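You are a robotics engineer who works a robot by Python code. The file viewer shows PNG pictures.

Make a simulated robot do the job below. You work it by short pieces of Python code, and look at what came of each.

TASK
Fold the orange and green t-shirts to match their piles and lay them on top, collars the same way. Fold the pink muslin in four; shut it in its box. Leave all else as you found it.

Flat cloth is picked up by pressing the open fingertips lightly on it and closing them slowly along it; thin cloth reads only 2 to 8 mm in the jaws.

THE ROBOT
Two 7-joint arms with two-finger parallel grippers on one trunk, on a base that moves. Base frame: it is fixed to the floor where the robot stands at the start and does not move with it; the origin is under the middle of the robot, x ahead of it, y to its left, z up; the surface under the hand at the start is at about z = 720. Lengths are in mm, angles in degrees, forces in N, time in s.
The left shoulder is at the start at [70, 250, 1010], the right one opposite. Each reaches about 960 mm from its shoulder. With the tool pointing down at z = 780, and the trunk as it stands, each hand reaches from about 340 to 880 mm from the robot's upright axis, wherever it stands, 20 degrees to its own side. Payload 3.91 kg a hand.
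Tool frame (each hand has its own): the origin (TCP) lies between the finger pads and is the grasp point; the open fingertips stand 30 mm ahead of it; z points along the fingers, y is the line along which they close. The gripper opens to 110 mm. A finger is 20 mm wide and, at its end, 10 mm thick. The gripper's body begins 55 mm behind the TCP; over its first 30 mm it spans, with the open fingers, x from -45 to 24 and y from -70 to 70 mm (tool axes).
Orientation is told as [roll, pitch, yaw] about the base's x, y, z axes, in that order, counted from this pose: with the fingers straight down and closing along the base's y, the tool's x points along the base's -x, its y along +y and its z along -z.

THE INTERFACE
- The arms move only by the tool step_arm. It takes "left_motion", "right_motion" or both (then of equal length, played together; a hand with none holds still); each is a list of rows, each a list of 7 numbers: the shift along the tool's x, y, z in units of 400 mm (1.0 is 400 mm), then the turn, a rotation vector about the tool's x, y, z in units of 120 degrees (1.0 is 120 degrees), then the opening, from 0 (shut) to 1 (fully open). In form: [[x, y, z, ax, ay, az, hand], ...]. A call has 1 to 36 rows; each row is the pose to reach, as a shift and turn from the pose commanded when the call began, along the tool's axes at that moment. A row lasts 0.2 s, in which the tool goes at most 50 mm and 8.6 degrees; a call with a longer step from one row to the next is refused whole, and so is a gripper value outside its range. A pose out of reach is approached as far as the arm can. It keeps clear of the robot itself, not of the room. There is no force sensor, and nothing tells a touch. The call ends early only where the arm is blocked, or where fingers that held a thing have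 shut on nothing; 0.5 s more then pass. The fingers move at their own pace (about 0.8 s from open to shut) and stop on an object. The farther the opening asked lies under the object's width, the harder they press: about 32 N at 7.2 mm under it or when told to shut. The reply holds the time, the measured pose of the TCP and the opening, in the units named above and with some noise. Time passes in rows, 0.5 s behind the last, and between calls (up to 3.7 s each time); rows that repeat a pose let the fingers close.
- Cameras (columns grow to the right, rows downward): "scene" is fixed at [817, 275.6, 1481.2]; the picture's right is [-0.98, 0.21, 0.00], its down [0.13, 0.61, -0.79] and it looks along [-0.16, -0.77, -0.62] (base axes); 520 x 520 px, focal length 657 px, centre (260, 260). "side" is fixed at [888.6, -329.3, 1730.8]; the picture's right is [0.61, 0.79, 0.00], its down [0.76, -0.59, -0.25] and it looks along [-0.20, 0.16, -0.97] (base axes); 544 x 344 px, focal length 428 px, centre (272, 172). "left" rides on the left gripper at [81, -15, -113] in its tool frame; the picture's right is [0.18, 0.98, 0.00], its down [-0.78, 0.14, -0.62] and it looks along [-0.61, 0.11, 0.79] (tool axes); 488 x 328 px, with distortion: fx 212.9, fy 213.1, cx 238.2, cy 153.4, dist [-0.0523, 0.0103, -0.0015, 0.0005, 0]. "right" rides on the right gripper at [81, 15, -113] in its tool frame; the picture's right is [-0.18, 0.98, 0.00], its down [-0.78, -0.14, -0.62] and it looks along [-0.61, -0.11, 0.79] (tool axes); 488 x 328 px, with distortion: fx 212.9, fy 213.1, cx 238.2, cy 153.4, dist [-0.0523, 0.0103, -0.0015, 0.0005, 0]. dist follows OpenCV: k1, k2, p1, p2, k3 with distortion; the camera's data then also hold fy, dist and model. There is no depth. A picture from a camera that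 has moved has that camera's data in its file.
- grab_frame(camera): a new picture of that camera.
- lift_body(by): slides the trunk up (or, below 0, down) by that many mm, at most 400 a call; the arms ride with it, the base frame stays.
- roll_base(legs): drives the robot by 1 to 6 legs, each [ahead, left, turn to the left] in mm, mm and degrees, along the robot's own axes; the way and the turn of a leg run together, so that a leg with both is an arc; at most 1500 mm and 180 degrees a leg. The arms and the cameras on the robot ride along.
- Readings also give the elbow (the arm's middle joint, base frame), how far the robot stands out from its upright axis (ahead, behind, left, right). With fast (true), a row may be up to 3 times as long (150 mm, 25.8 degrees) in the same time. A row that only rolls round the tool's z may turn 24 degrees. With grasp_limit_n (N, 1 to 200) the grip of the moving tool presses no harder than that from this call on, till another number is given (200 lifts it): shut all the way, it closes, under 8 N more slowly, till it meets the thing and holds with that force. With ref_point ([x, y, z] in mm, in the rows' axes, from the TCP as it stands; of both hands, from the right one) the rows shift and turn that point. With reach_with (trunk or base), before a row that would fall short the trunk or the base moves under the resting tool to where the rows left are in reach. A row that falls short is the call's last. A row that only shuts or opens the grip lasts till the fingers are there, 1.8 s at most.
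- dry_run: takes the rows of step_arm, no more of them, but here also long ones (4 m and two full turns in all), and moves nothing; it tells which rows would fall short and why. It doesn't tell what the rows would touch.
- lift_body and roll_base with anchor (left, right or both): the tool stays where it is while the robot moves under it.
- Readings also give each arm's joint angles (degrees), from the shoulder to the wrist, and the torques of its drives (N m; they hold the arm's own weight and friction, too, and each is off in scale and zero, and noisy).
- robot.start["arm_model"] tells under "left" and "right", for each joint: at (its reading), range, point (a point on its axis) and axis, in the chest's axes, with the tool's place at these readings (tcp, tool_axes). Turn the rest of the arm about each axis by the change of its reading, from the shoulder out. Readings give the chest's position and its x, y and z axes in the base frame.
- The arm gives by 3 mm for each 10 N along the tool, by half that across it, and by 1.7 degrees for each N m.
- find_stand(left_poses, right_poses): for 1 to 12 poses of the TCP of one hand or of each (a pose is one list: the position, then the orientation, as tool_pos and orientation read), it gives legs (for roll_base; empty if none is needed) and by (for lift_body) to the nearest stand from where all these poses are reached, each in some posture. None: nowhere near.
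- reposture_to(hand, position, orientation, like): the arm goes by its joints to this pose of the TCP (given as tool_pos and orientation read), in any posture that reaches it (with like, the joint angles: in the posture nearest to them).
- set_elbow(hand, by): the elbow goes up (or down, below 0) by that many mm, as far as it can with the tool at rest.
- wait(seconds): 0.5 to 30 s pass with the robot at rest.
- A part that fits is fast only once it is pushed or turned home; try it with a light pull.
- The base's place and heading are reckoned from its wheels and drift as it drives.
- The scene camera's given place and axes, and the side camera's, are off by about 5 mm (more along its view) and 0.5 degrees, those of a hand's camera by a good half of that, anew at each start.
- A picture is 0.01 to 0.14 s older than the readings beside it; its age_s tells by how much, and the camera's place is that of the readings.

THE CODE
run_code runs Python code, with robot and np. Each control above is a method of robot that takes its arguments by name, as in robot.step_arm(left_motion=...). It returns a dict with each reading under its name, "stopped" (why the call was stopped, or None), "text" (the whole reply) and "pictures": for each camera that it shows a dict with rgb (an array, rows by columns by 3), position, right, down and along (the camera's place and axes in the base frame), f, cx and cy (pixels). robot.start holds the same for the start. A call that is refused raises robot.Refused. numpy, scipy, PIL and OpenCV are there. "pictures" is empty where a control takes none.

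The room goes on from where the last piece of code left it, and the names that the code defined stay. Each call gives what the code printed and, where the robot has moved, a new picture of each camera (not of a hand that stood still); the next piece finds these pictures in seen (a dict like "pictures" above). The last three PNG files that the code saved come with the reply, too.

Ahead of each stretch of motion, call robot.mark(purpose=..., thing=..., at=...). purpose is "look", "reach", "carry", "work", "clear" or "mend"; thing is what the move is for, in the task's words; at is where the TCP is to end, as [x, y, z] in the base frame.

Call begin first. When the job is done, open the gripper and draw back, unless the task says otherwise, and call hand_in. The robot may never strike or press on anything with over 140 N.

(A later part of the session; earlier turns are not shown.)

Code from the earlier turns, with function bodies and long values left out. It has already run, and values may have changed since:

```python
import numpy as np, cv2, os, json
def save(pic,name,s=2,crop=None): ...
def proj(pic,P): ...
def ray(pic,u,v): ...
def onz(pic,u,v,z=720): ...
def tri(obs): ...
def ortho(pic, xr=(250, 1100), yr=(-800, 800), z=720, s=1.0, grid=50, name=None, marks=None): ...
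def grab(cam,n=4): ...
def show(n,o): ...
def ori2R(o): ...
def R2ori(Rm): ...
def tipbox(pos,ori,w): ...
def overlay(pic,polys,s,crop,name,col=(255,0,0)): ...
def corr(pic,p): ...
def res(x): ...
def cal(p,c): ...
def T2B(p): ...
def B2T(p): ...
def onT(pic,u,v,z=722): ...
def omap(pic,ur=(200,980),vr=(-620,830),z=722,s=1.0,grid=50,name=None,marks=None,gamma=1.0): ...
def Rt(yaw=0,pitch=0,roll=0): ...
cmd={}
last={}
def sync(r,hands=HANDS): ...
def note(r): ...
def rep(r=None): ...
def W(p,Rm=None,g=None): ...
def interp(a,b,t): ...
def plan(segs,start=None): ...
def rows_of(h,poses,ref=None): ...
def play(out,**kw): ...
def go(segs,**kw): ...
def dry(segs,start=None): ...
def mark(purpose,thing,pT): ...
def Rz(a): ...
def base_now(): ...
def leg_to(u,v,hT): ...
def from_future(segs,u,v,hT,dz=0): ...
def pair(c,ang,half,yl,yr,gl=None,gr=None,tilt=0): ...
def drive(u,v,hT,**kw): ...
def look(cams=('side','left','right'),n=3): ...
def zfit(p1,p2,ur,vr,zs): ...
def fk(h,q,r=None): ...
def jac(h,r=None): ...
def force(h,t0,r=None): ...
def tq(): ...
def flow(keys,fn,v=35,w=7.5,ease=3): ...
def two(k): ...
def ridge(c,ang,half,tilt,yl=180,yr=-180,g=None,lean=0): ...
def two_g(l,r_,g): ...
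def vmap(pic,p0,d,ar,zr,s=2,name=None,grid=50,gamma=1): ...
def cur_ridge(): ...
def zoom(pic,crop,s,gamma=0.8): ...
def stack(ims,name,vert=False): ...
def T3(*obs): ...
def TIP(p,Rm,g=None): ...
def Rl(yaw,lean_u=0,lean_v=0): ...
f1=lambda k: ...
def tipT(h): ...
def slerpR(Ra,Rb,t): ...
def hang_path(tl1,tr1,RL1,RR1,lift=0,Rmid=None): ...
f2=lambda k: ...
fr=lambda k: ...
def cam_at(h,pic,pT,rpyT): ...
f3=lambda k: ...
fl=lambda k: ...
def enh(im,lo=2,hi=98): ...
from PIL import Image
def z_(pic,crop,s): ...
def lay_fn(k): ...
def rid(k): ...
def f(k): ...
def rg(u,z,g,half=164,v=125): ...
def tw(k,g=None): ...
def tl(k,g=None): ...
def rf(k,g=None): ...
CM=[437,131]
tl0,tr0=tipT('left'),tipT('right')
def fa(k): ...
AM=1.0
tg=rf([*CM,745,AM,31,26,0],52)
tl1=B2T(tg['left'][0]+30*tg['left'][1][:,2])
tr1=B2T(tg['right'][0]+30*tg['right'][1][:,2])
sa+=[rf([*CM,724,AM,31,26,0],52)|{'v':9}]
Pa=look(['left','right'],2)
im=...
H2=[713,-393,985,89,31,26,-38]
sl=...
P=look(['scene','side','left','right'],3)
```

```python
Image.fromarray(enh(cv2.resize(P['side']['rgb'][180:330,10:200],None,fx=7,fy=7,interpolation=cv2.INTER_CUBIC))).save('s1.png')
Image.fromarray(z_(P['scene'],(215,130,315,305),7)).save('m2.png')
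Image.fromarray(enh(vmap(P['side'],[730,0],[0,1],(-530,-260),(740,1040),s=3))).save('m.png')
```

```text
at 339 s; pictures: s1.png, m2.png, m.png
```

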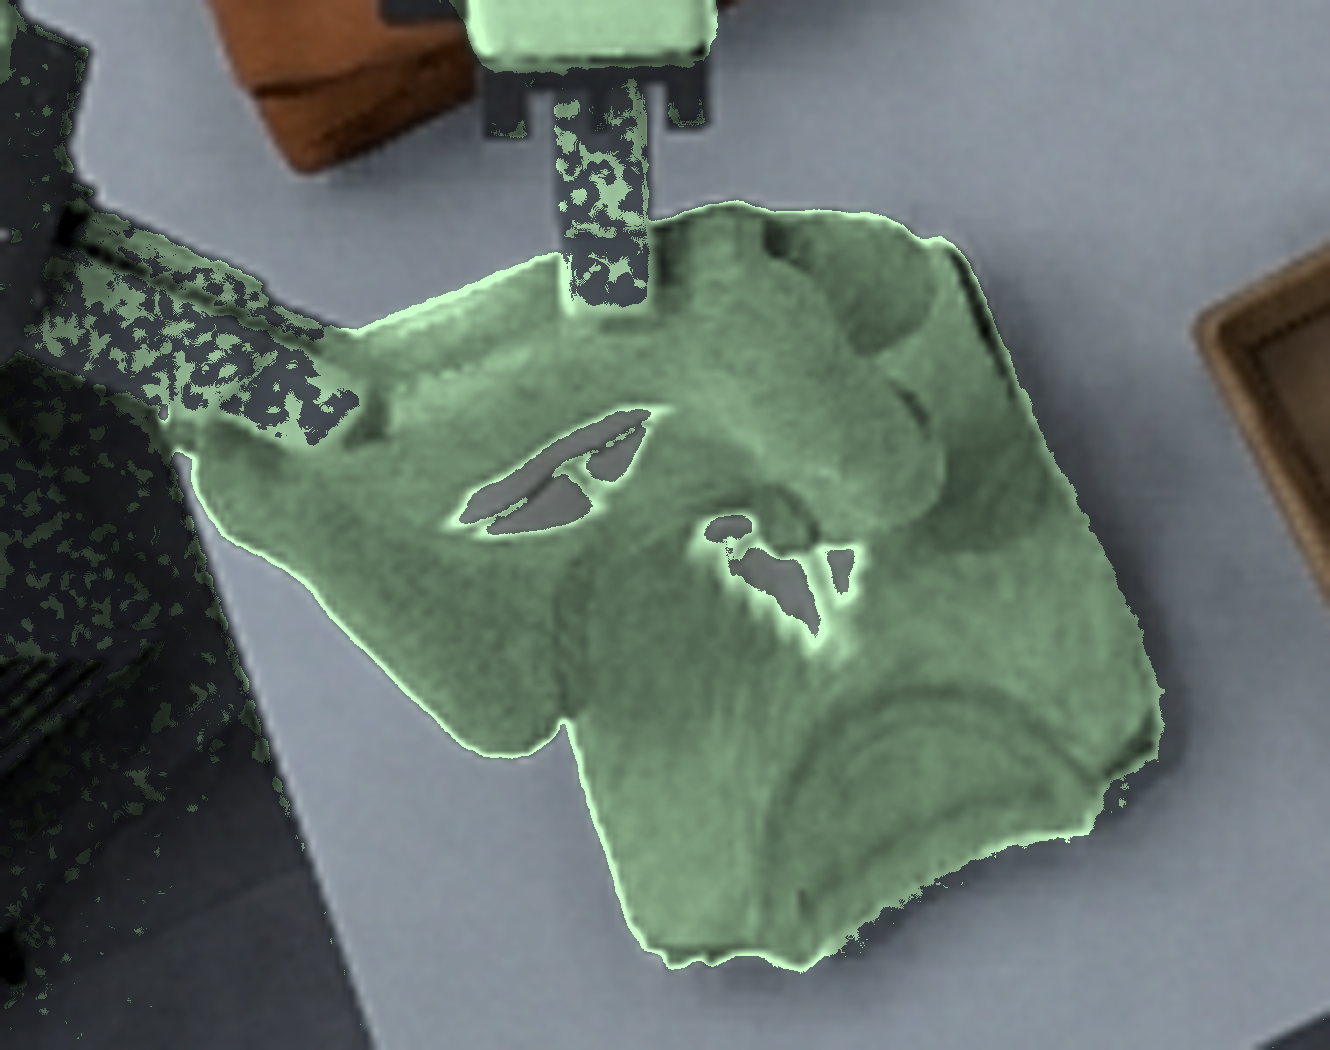

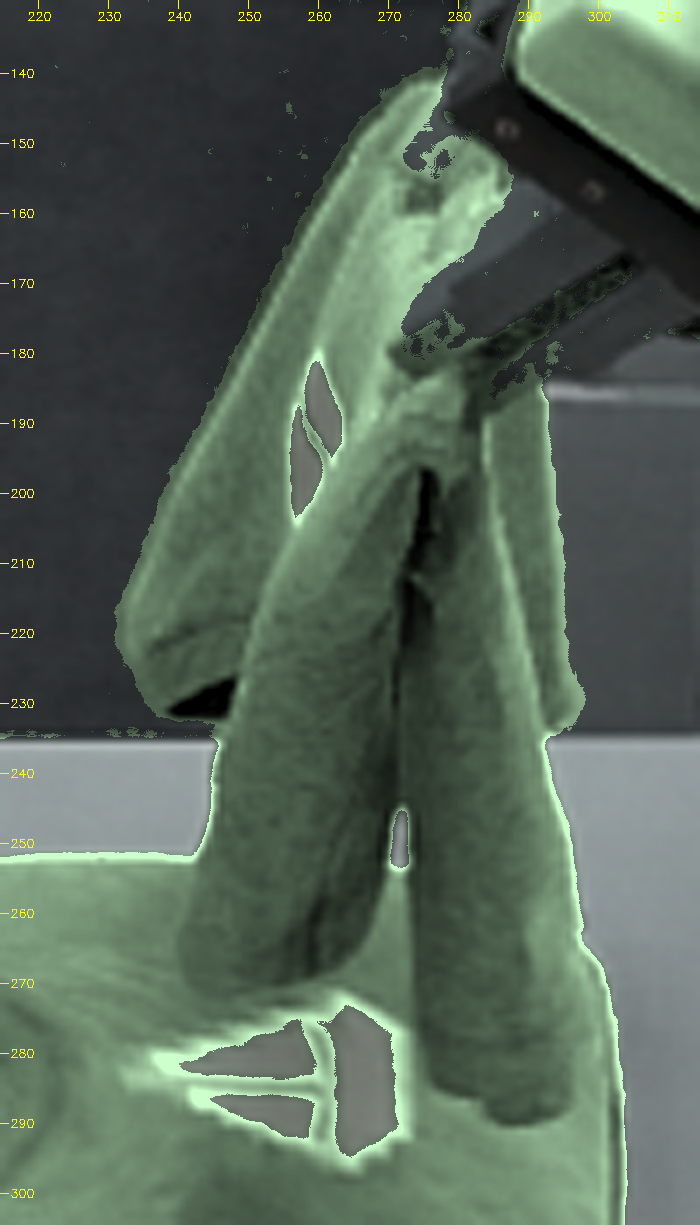

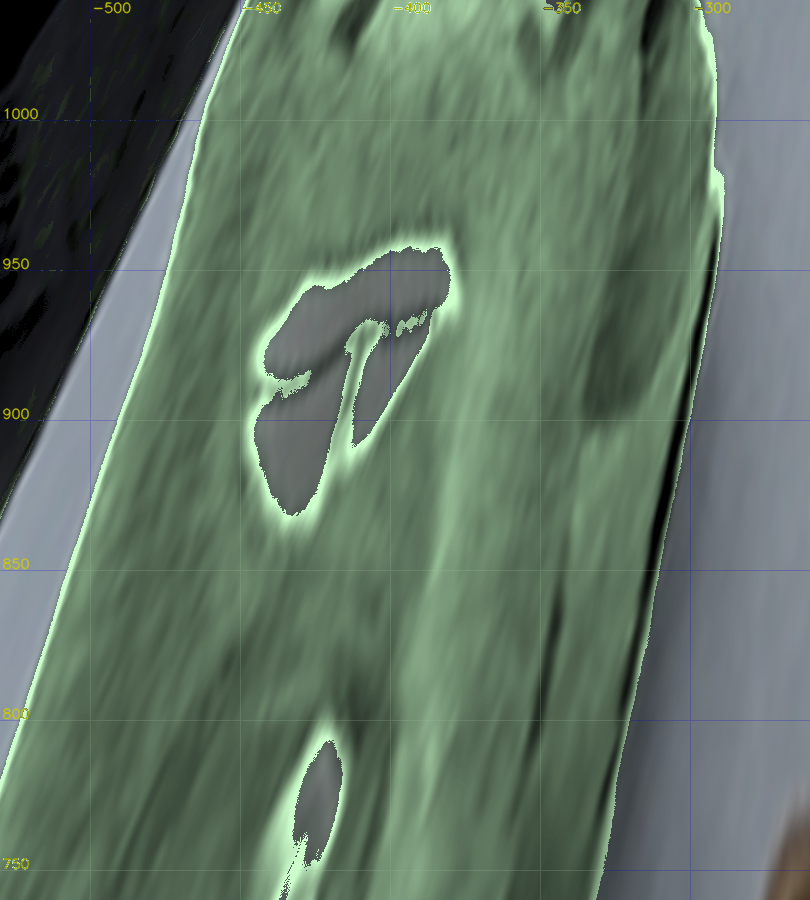

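```python
mark('carry','green t-shirt to its pile',[875,-411,1010])
r=drive(110,10,-16)
print(cur_ridge())
P=look(['scene','side','left','right'],3)
Image.fromarray(np.hstack([P['left']['rgb'],P['right']['rgb']])).resize((1952,656)).save('m.png')
ims=[omap(P[c],(640,900),(-540,-290),z=748,s=2.6,grid=20) for c in ('side','scene','left','right')]
Image.fromarray(np.vstack([np.hstack(ims[:2]),np.hstack(ims[2:])])).save('m2.png')
```

```text
leg [175.4  32.3   0.8]
left T [ 879.6 -360.8 1006.2] rpy [  41.1  -20.6 -106.7] w 5.3 err [0. 0. 0.] q [112, -10, -118, 41, -73, 46, 151] elb [ 573.   41. 1148.]
right T [ 881.3 -447.1 1005. ] rpy [ 41.3  20.5 -73.2] w 4.8 err [0. 0. 0.] q [95, 27, -74, 44, -73, 70, -100] elb [ 413. -509. 1046.]
 t 340.9 stopped None base [110.5, -15.0, -28.0] chest z 1008.5
[np.float64(897.1184849591767), np.float64(-403.9689620356447), np.float64(984.4639737032956), np.float64(91.68373008924947), np.float64(29.90407132817546)]
at 343 s; pictures: scene, right, left, side, m.png, m2.png
```

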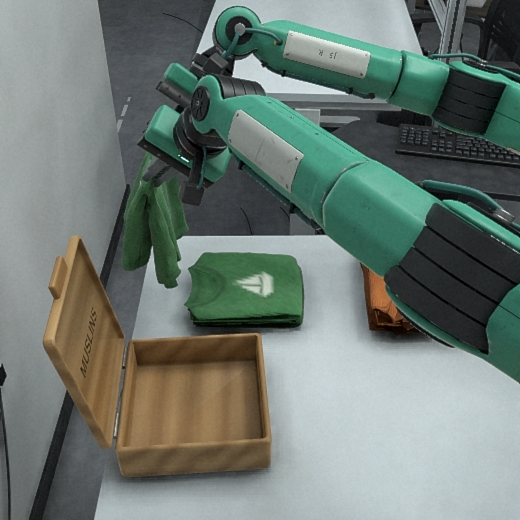

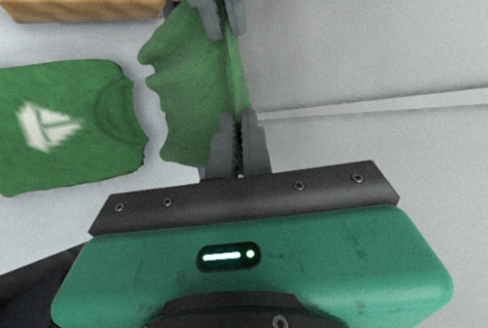

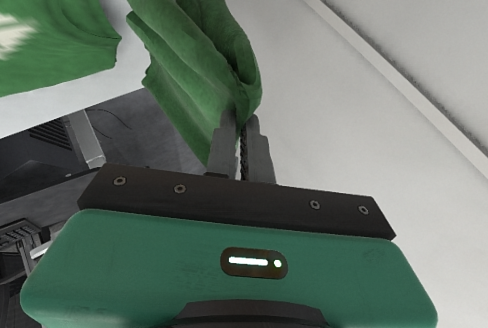

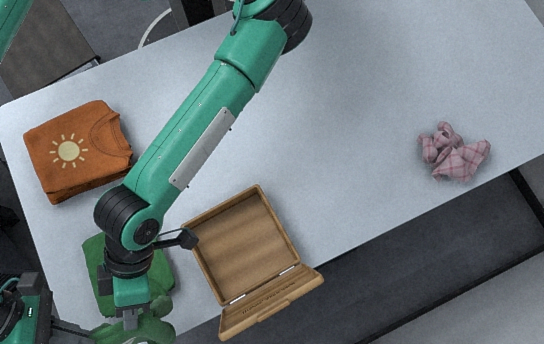

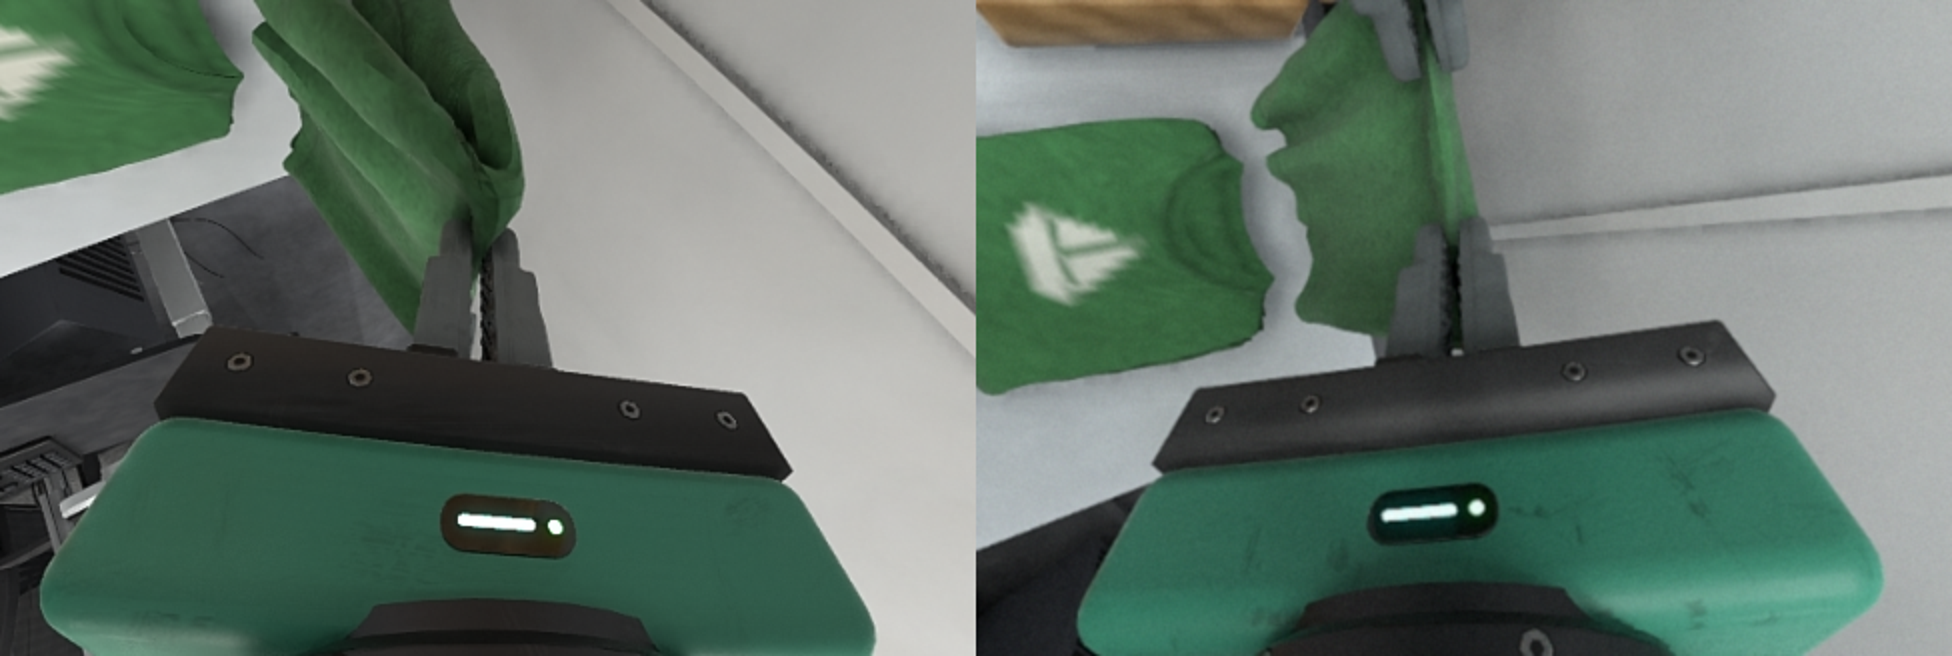

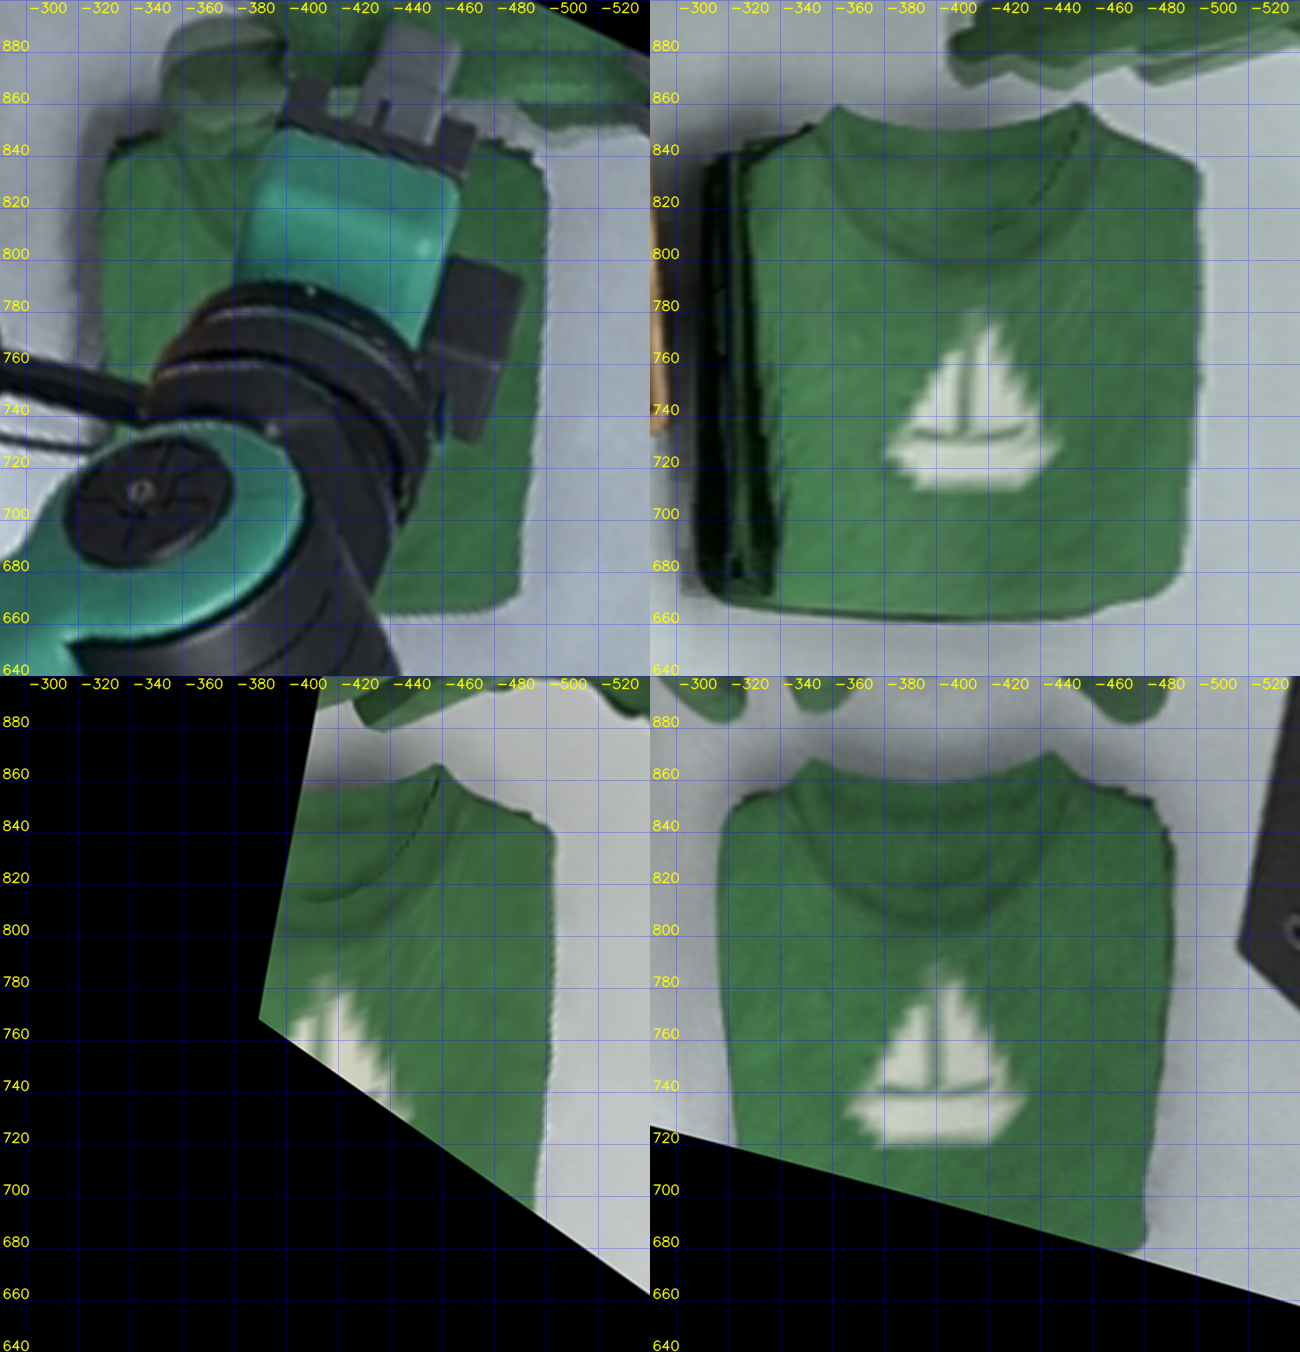

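```python
P=look(['scene','left','right'],3)
print(T3((P['left'],142,82),(P['right'],161,158)))
print(T3((P['left'],127,19),(P['right'],145.5,79)))
for z in (820,835,850): print(z,onT(P['right'],161,158,z).round(),onT(P['right'],138,57,z).round())
a=z_(P['scene'],(110,140,200,300),6); b=z_(P['right'],(125,0,260,180),5)
Image.fromarray(a).save('m.png'); Image.fromarray(b).save('m2.png')
```

```text
(array([ 864.1, -468.1,  829.1]), array([2.6, 2.6]))
(array([ 864.2, -369.7,  849.5]), array([1.7, 1.7]))
820 [ 869. -470.  820.] [ 869. -336.  820.]
835 [ 865. -467.  835.] [ 866. -340.  835.]
850 [ 862. -465.  850.] [ 863. -345.  850.]
at 343 s; pictures: m.png, m2.png
```

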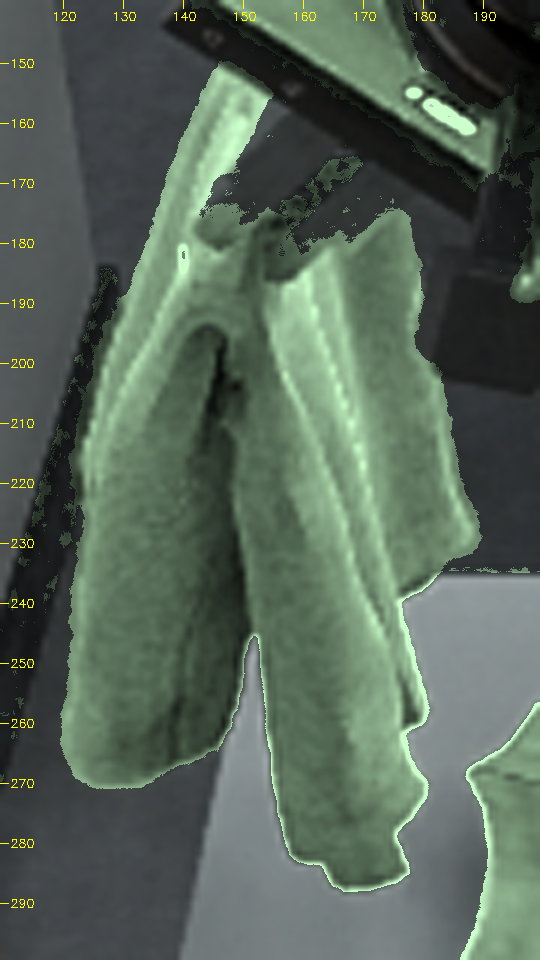

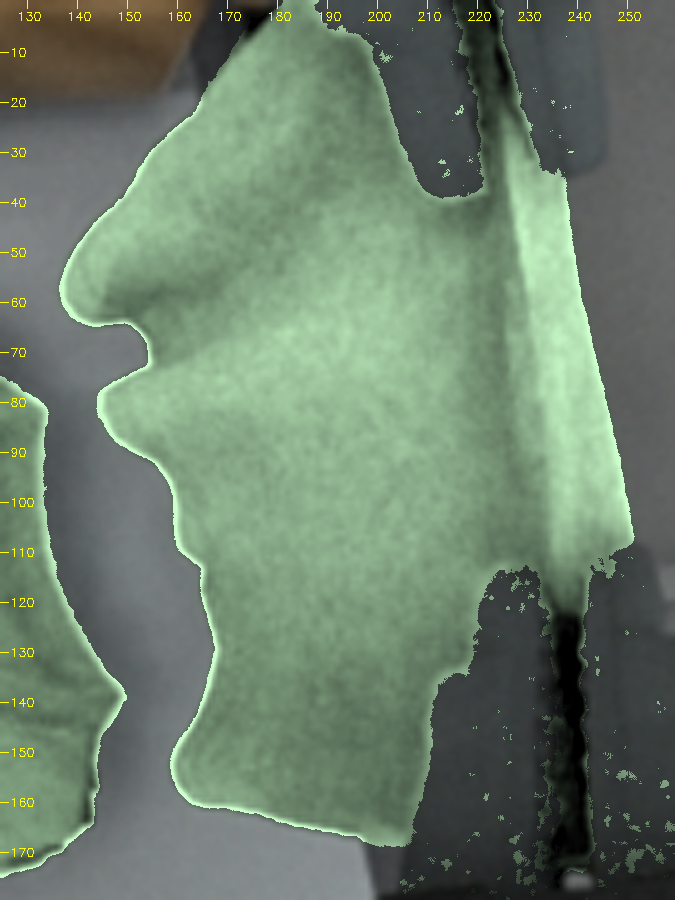

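```python
cr=cur_ridge()
lay=[[*cr[:4],30,26,-38],[906,-405,935,90,30,26,-40],[903,-405,903,90,30,26,-40],[872,-405,893,90,30,26,-38],[822,-405,868,90,30,26,-34],[772,-405,828,90,30,26,-28],[729,-405,791,90,30,26,-22],[696,-405,771,90,30,26,-18]]
sd=flow(lay,rf,v=17)
r=dry(sd)
if 'every row' in r['text']:
    mark('carry','green t-shirt onto its pile',[688,-405,797])
    r=go(sd)
    P=look(['scene','side','left','right'],3)
    Image.fromarray(np.hstack([P['left']['rgb'],P['right']['rgb']])).resize((1952,656)).save('m.png')
    ims=[enh(omap(P[c],(640,900),(-540,-290),z=762,s=2.6,grid=20)) for c in ('side','scene','left','right')]
    Image.fromarray(np.vstack([np.hstack(ims[:2]),np.hstack(ims[2:])])).save('m2.png')
```

```text
22 rows: every row is in reach
left T [ 686.7 -361.4  798. ] rpy [ 20.2 -24.8 -98.8] w 5.5 err [-1.   0.4  1.4] q [121, -19, -144, 75, -49, 20, 174] elb [ 5.230e+02 -1.000e+00  1.188e+03]
right T [ 686.7 -447.6  800.9] rpy [ 20.6  24.9 -81.3] w 4.8 err [-1.   0.5  4.3] q [79, 52, -80, 86, -75, 67, -82] elb [ 269. -616.  964.]
 t 347.7 stopped None base [110.4, -14.9, -28.0] chest z 1009.2
at 348 s; pictures: scene, right, left, side, m.png, m2.png
```

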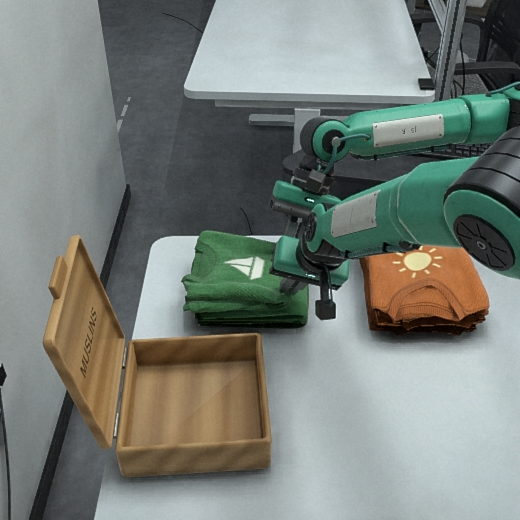

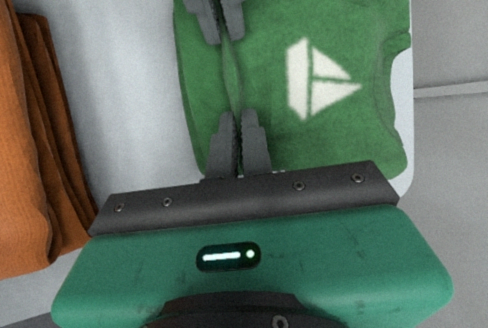

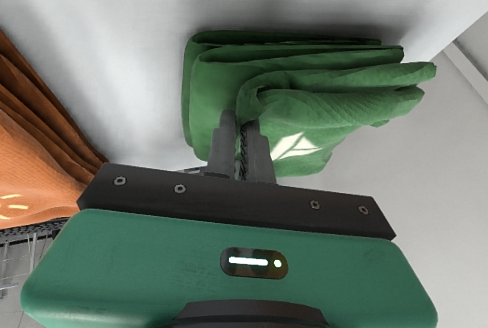

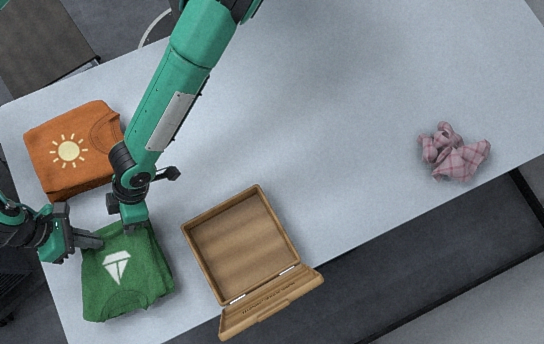

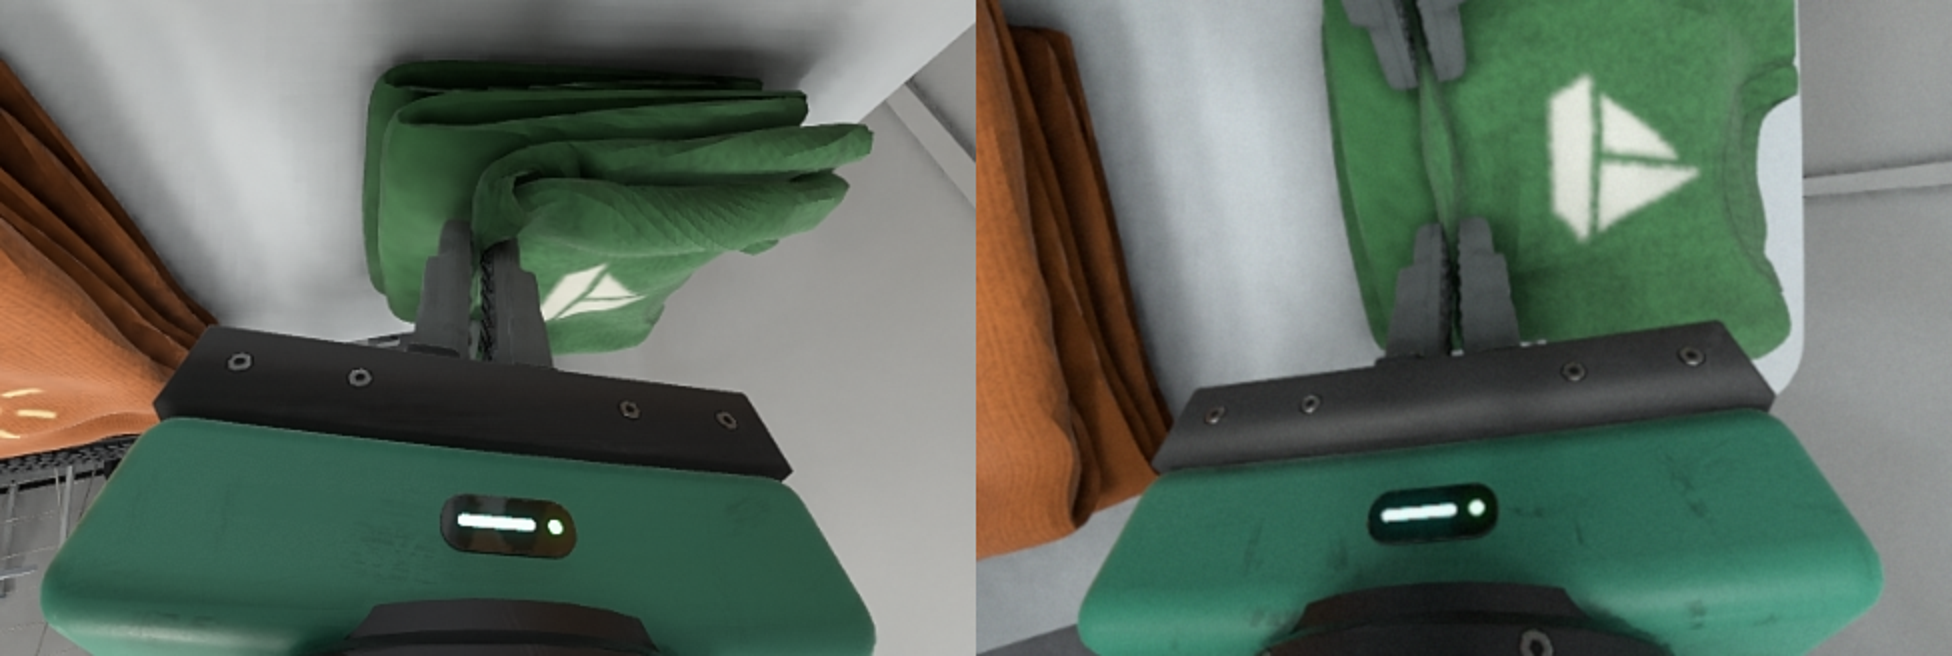

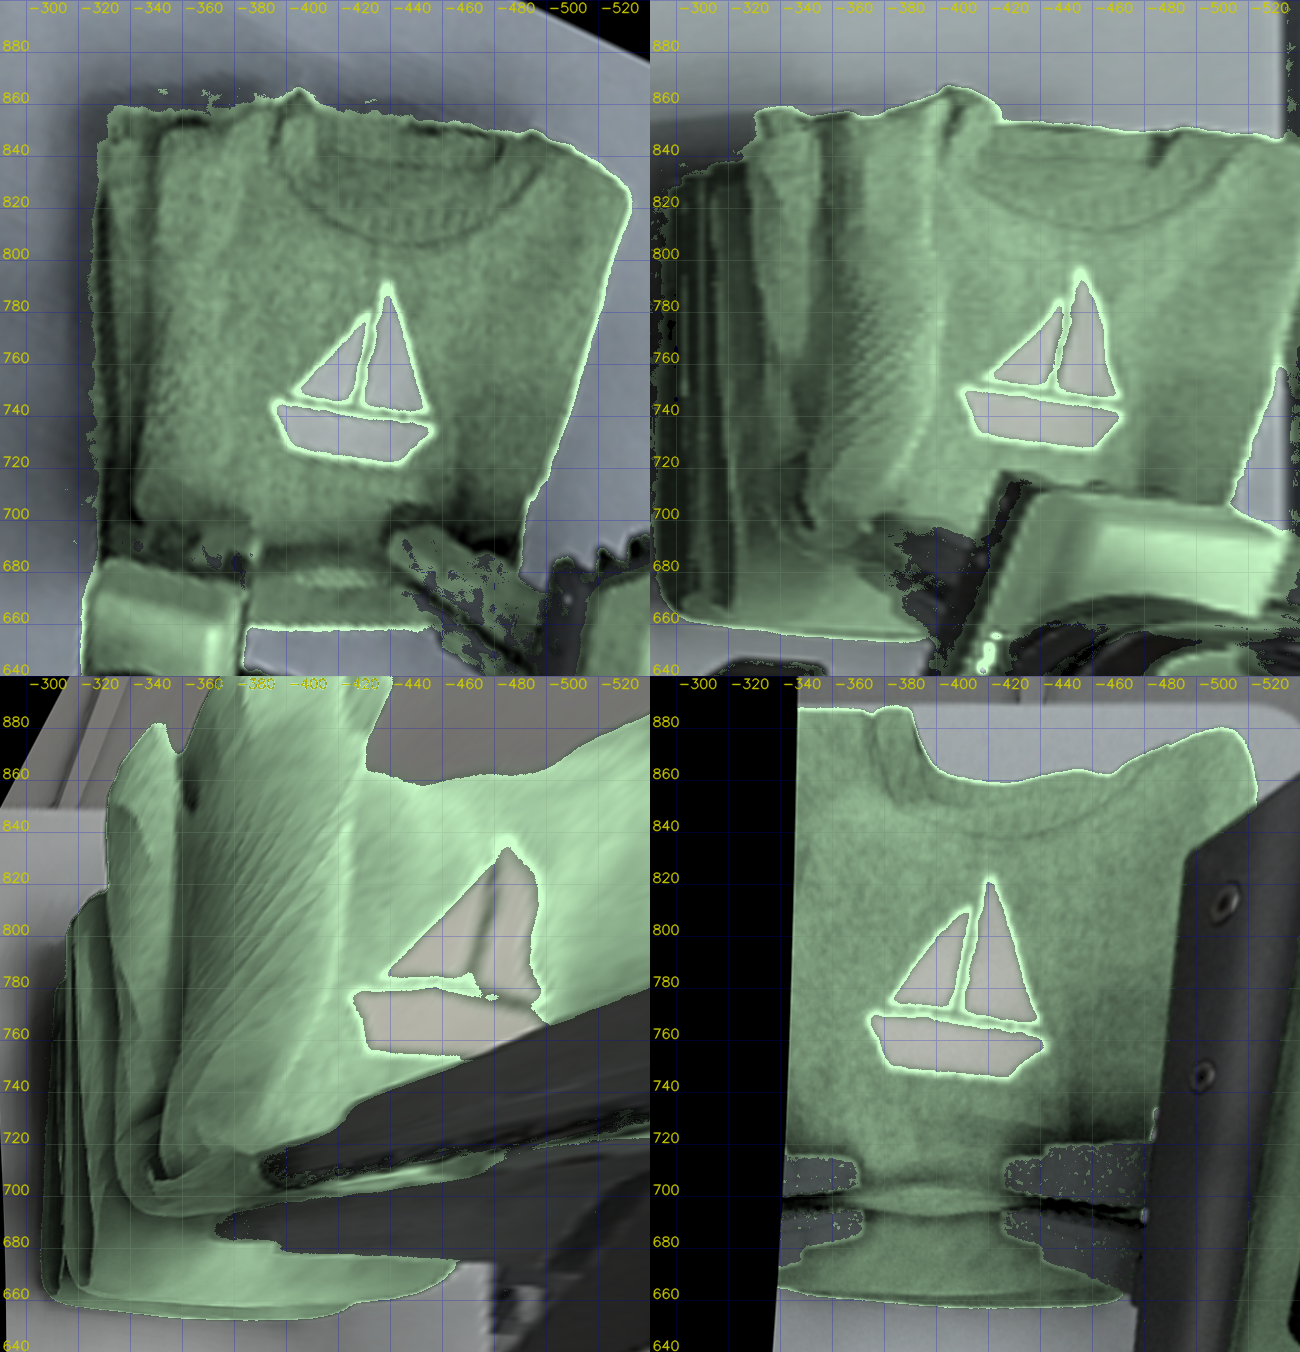

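```python
mark('clear','green t-shirt',[640,-405,860])
def r2(u,z,g,half=30,lean=-18,n=2,ang=90): return rf([u,-403,z,ang,half,26,lean],g)|{'n':n}
segs=[r2(689,775,0),r2(683,775,16),r2(677,776,28),r2(672,783,36,n=1),r2(667,802,42,half=34),r2(635,850,42,half=55,lean=-22,n=3)]
r=dry(segs)
r=go(segs)
P=look(['scene','side','left','right'],3)
Image.fromarray(np.hstack([P['left']['rgb'],P['right']['rgb']])).resize((1952,656)).save('m.png')
ims=[enh(omap(P[c],(630,890),(-550,-300),z=775,s=2.6,grid=20)) for c in ('side','scene','left','right')]
Image.fromarray(np.vstack([np.hstack(ims[:2]),np.hstack(ims[2:])])).save('m2.png')
```

```text
12 rows: left hand would fall short: row 4, 5, 6, 7, 8, 9, 10, 11, 12 (row 4: the arm would meet the robot's body; short by 4.0 mm and 0.0 degrees; another posture of the arm reaches the last pose; with reach_with the robot looks for a place from which the rows are in reach)
left T [ 679.1 -357.5  800.7] rpy [ 20.1 -24.7 -98.8] w 15.4 err [ 54.2 -22.7 -74.3] q [123, -20, -144, 78, -48, 19, 174] elb [ 516.   -2. 1197.]
right T [ 674.  -444.   800.9] rpy [ 20.   24.7 -81.2] w 13.8 err [ 49.1  27.2 -74.1] q [79, 54, -80, 88, -76, 67, -81] elb [ 260. -621.  965.]
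 t 350.2 stopped None base [110.3, -15.0, -28.0] chest z 1009.1
at 350 s; pictures: scene, right, left, side, m.png, m2.png
```

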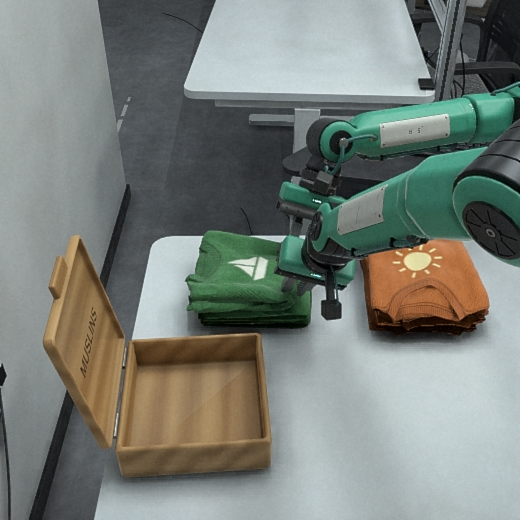

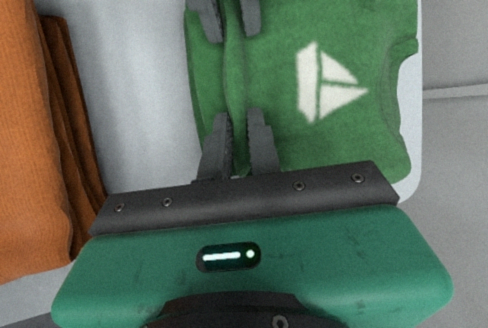

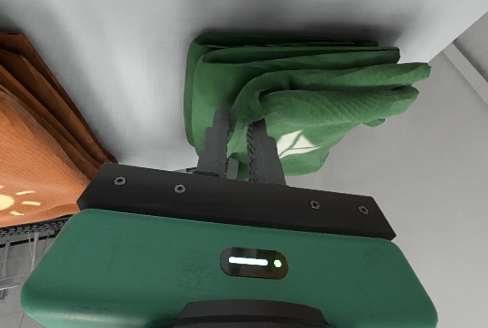

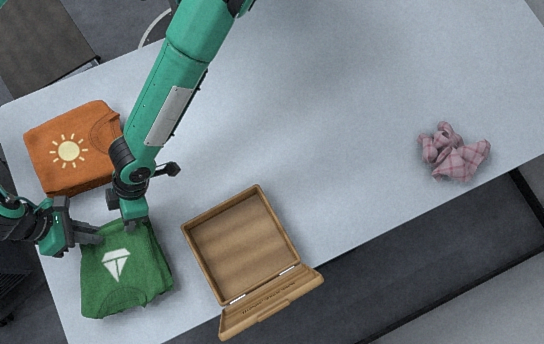

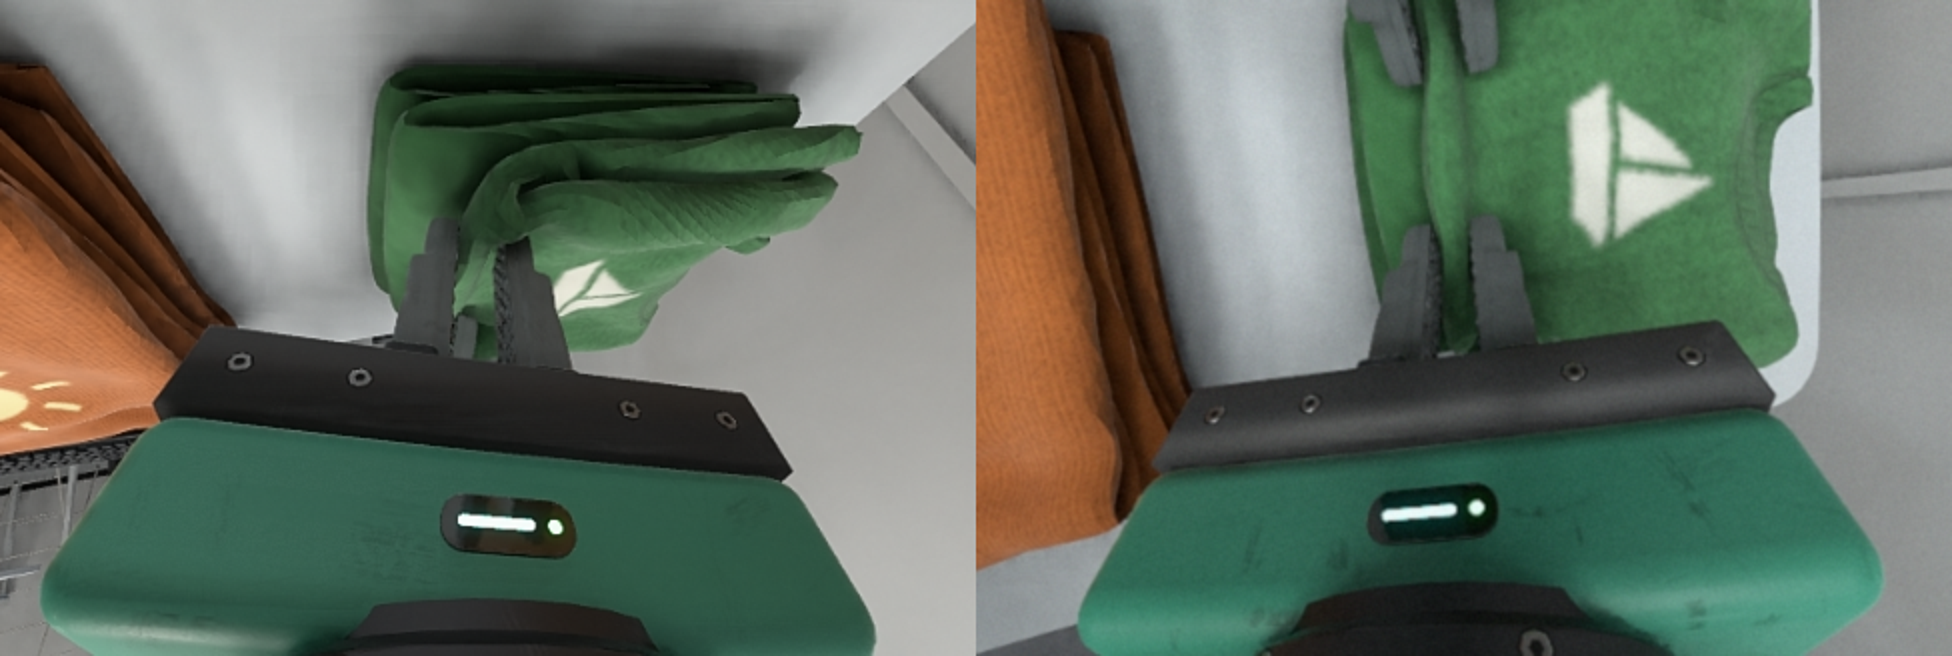

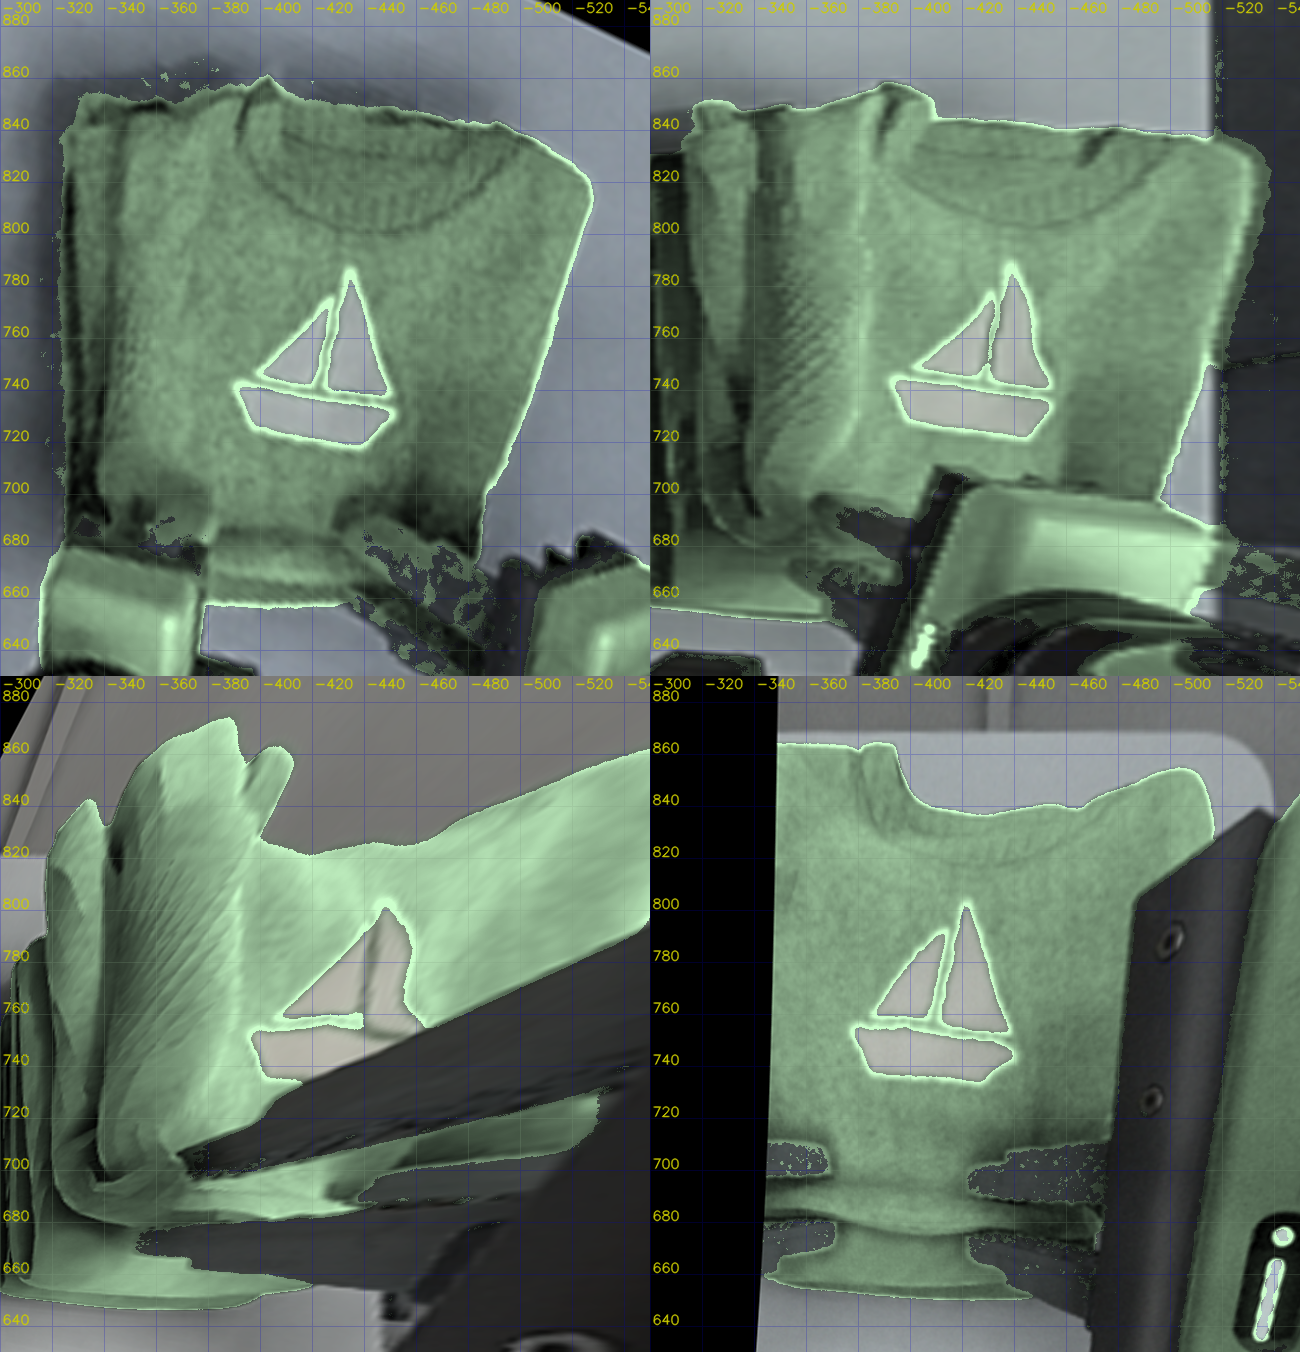

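```python
print(r['text'][:600])
sync(r); 
cl,crr=tipT('left'),tipT('right'); print(cl,crr)
RL0,RR0=cmd['left'][1],cmd['right'][1]
def rz_(R,a): return Rz(a)@R
segs=[{'left':TIP(cl+[-4,3,2],rz_(RL0,-3),28),'right':TIP(crr+[-5,0,2],RR0,28),'n':2},
      {'left':TIP(cl+[-8,8,10],rz_(RL0,-7),36),'right':TIP(crr+[-9,-2,10],RR0,36),'n':1},
      {'left':TIP(cl+[-10,25,32],rz_(RL0,-14),40),'right':TIP(crr+[-13,-6,30],RR0,40),'n':2},
      {'left':TIP(cl+[-15,90,85],Rl(235,18,-22),42),'right':TIP(crr+[-30,-30,75],Rl(-90,20,22),42),'n':3}]
r=dry(segs)
```

```text
clock: 350.2
left_tool_pos: [589.9, -490.9, 800.7]
left_orientation: [20.1, -24.7, -110.8]
left_width: 15.4
left_joint angles: [122.8, -19.7, -144.5, 77.6, -48.2, 18.7, 174.2]
left_joint torques: [21.42, 7.27, 3.72, -5.3, 0.01, -0.2, 0.01]
left_elbow: [504.1, -108.8, 1197.1]
left hand out of reach, approached as far as the arm can: row 4 (row 4: the arm would meet the robot's body; short by 4.0 mm and 0.0 degrees)
right_tool_pos: [567.0, -574.4, 800.9]
right_orientation: [20.0, 24.7, -93.2]
right_width: 13.8
right_joint angles: [79.0, 53.8, -80.2, 88.5, -75.5, 66.9, -80.6]
right_joint torques:
[ 687.46052131 -370.73671843  775.10475578] [ 682.37181233 -430.75099751  775.28844709]
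8 rows: every row is in reach
at 350 s; pictures: scene, side
```

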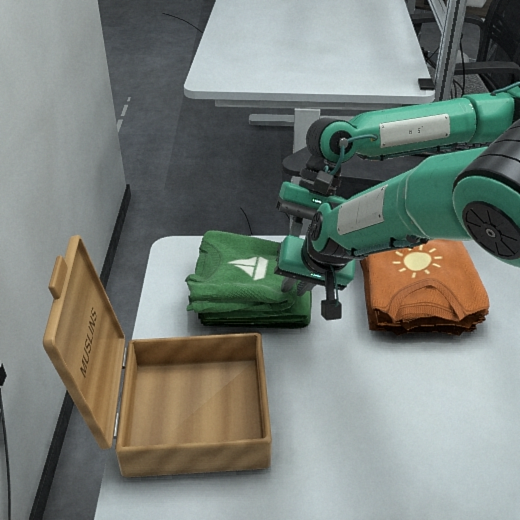

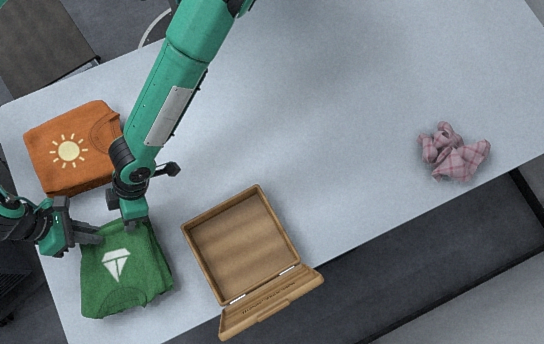

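```python
mark('clear','green t-shirt',[660,-370,885])
r=go(segs)
P=look(['scene','side','left','right'],4)
Image.fromarray(np.hstack([P['left']['rgb'],P['right']['rgb']])).resize((1952,656)).save('m.png')
ims=[enh(omap(P[c],(630,890),(-550,-300),z=775,s=2.6,grid=20)) for c in ('side','scene','left','right')]
Image.fromarray(np.vstack([np.hstack(ims[:2]),np.hstack(ims[2:])])).save('m2.png')
```

```text
left T [ 663.1 -269.2  886.6] rpy [  26.8   -8.3 -123.2] w 43.0 err [-0.1  0.8  0. ] q [135, -8, -138, 94, -56, 27, 152] elb [ 507.   83. 1277.]
right T [ 642.  -470.8  876.8] rpy [ 19.7  22.1 -90.2] w 40.7 err [-0.1  0.5  0.4] q [87, 60, -80, 96, -78, 71, -68] elb [ 221. -637. 1000.]
 t 352.6 stopped None base [110.4, -15.0, -28.0] chest z 1008.2
at 353 s; pictures: scene, right, left, side, m.png, m2.png
```

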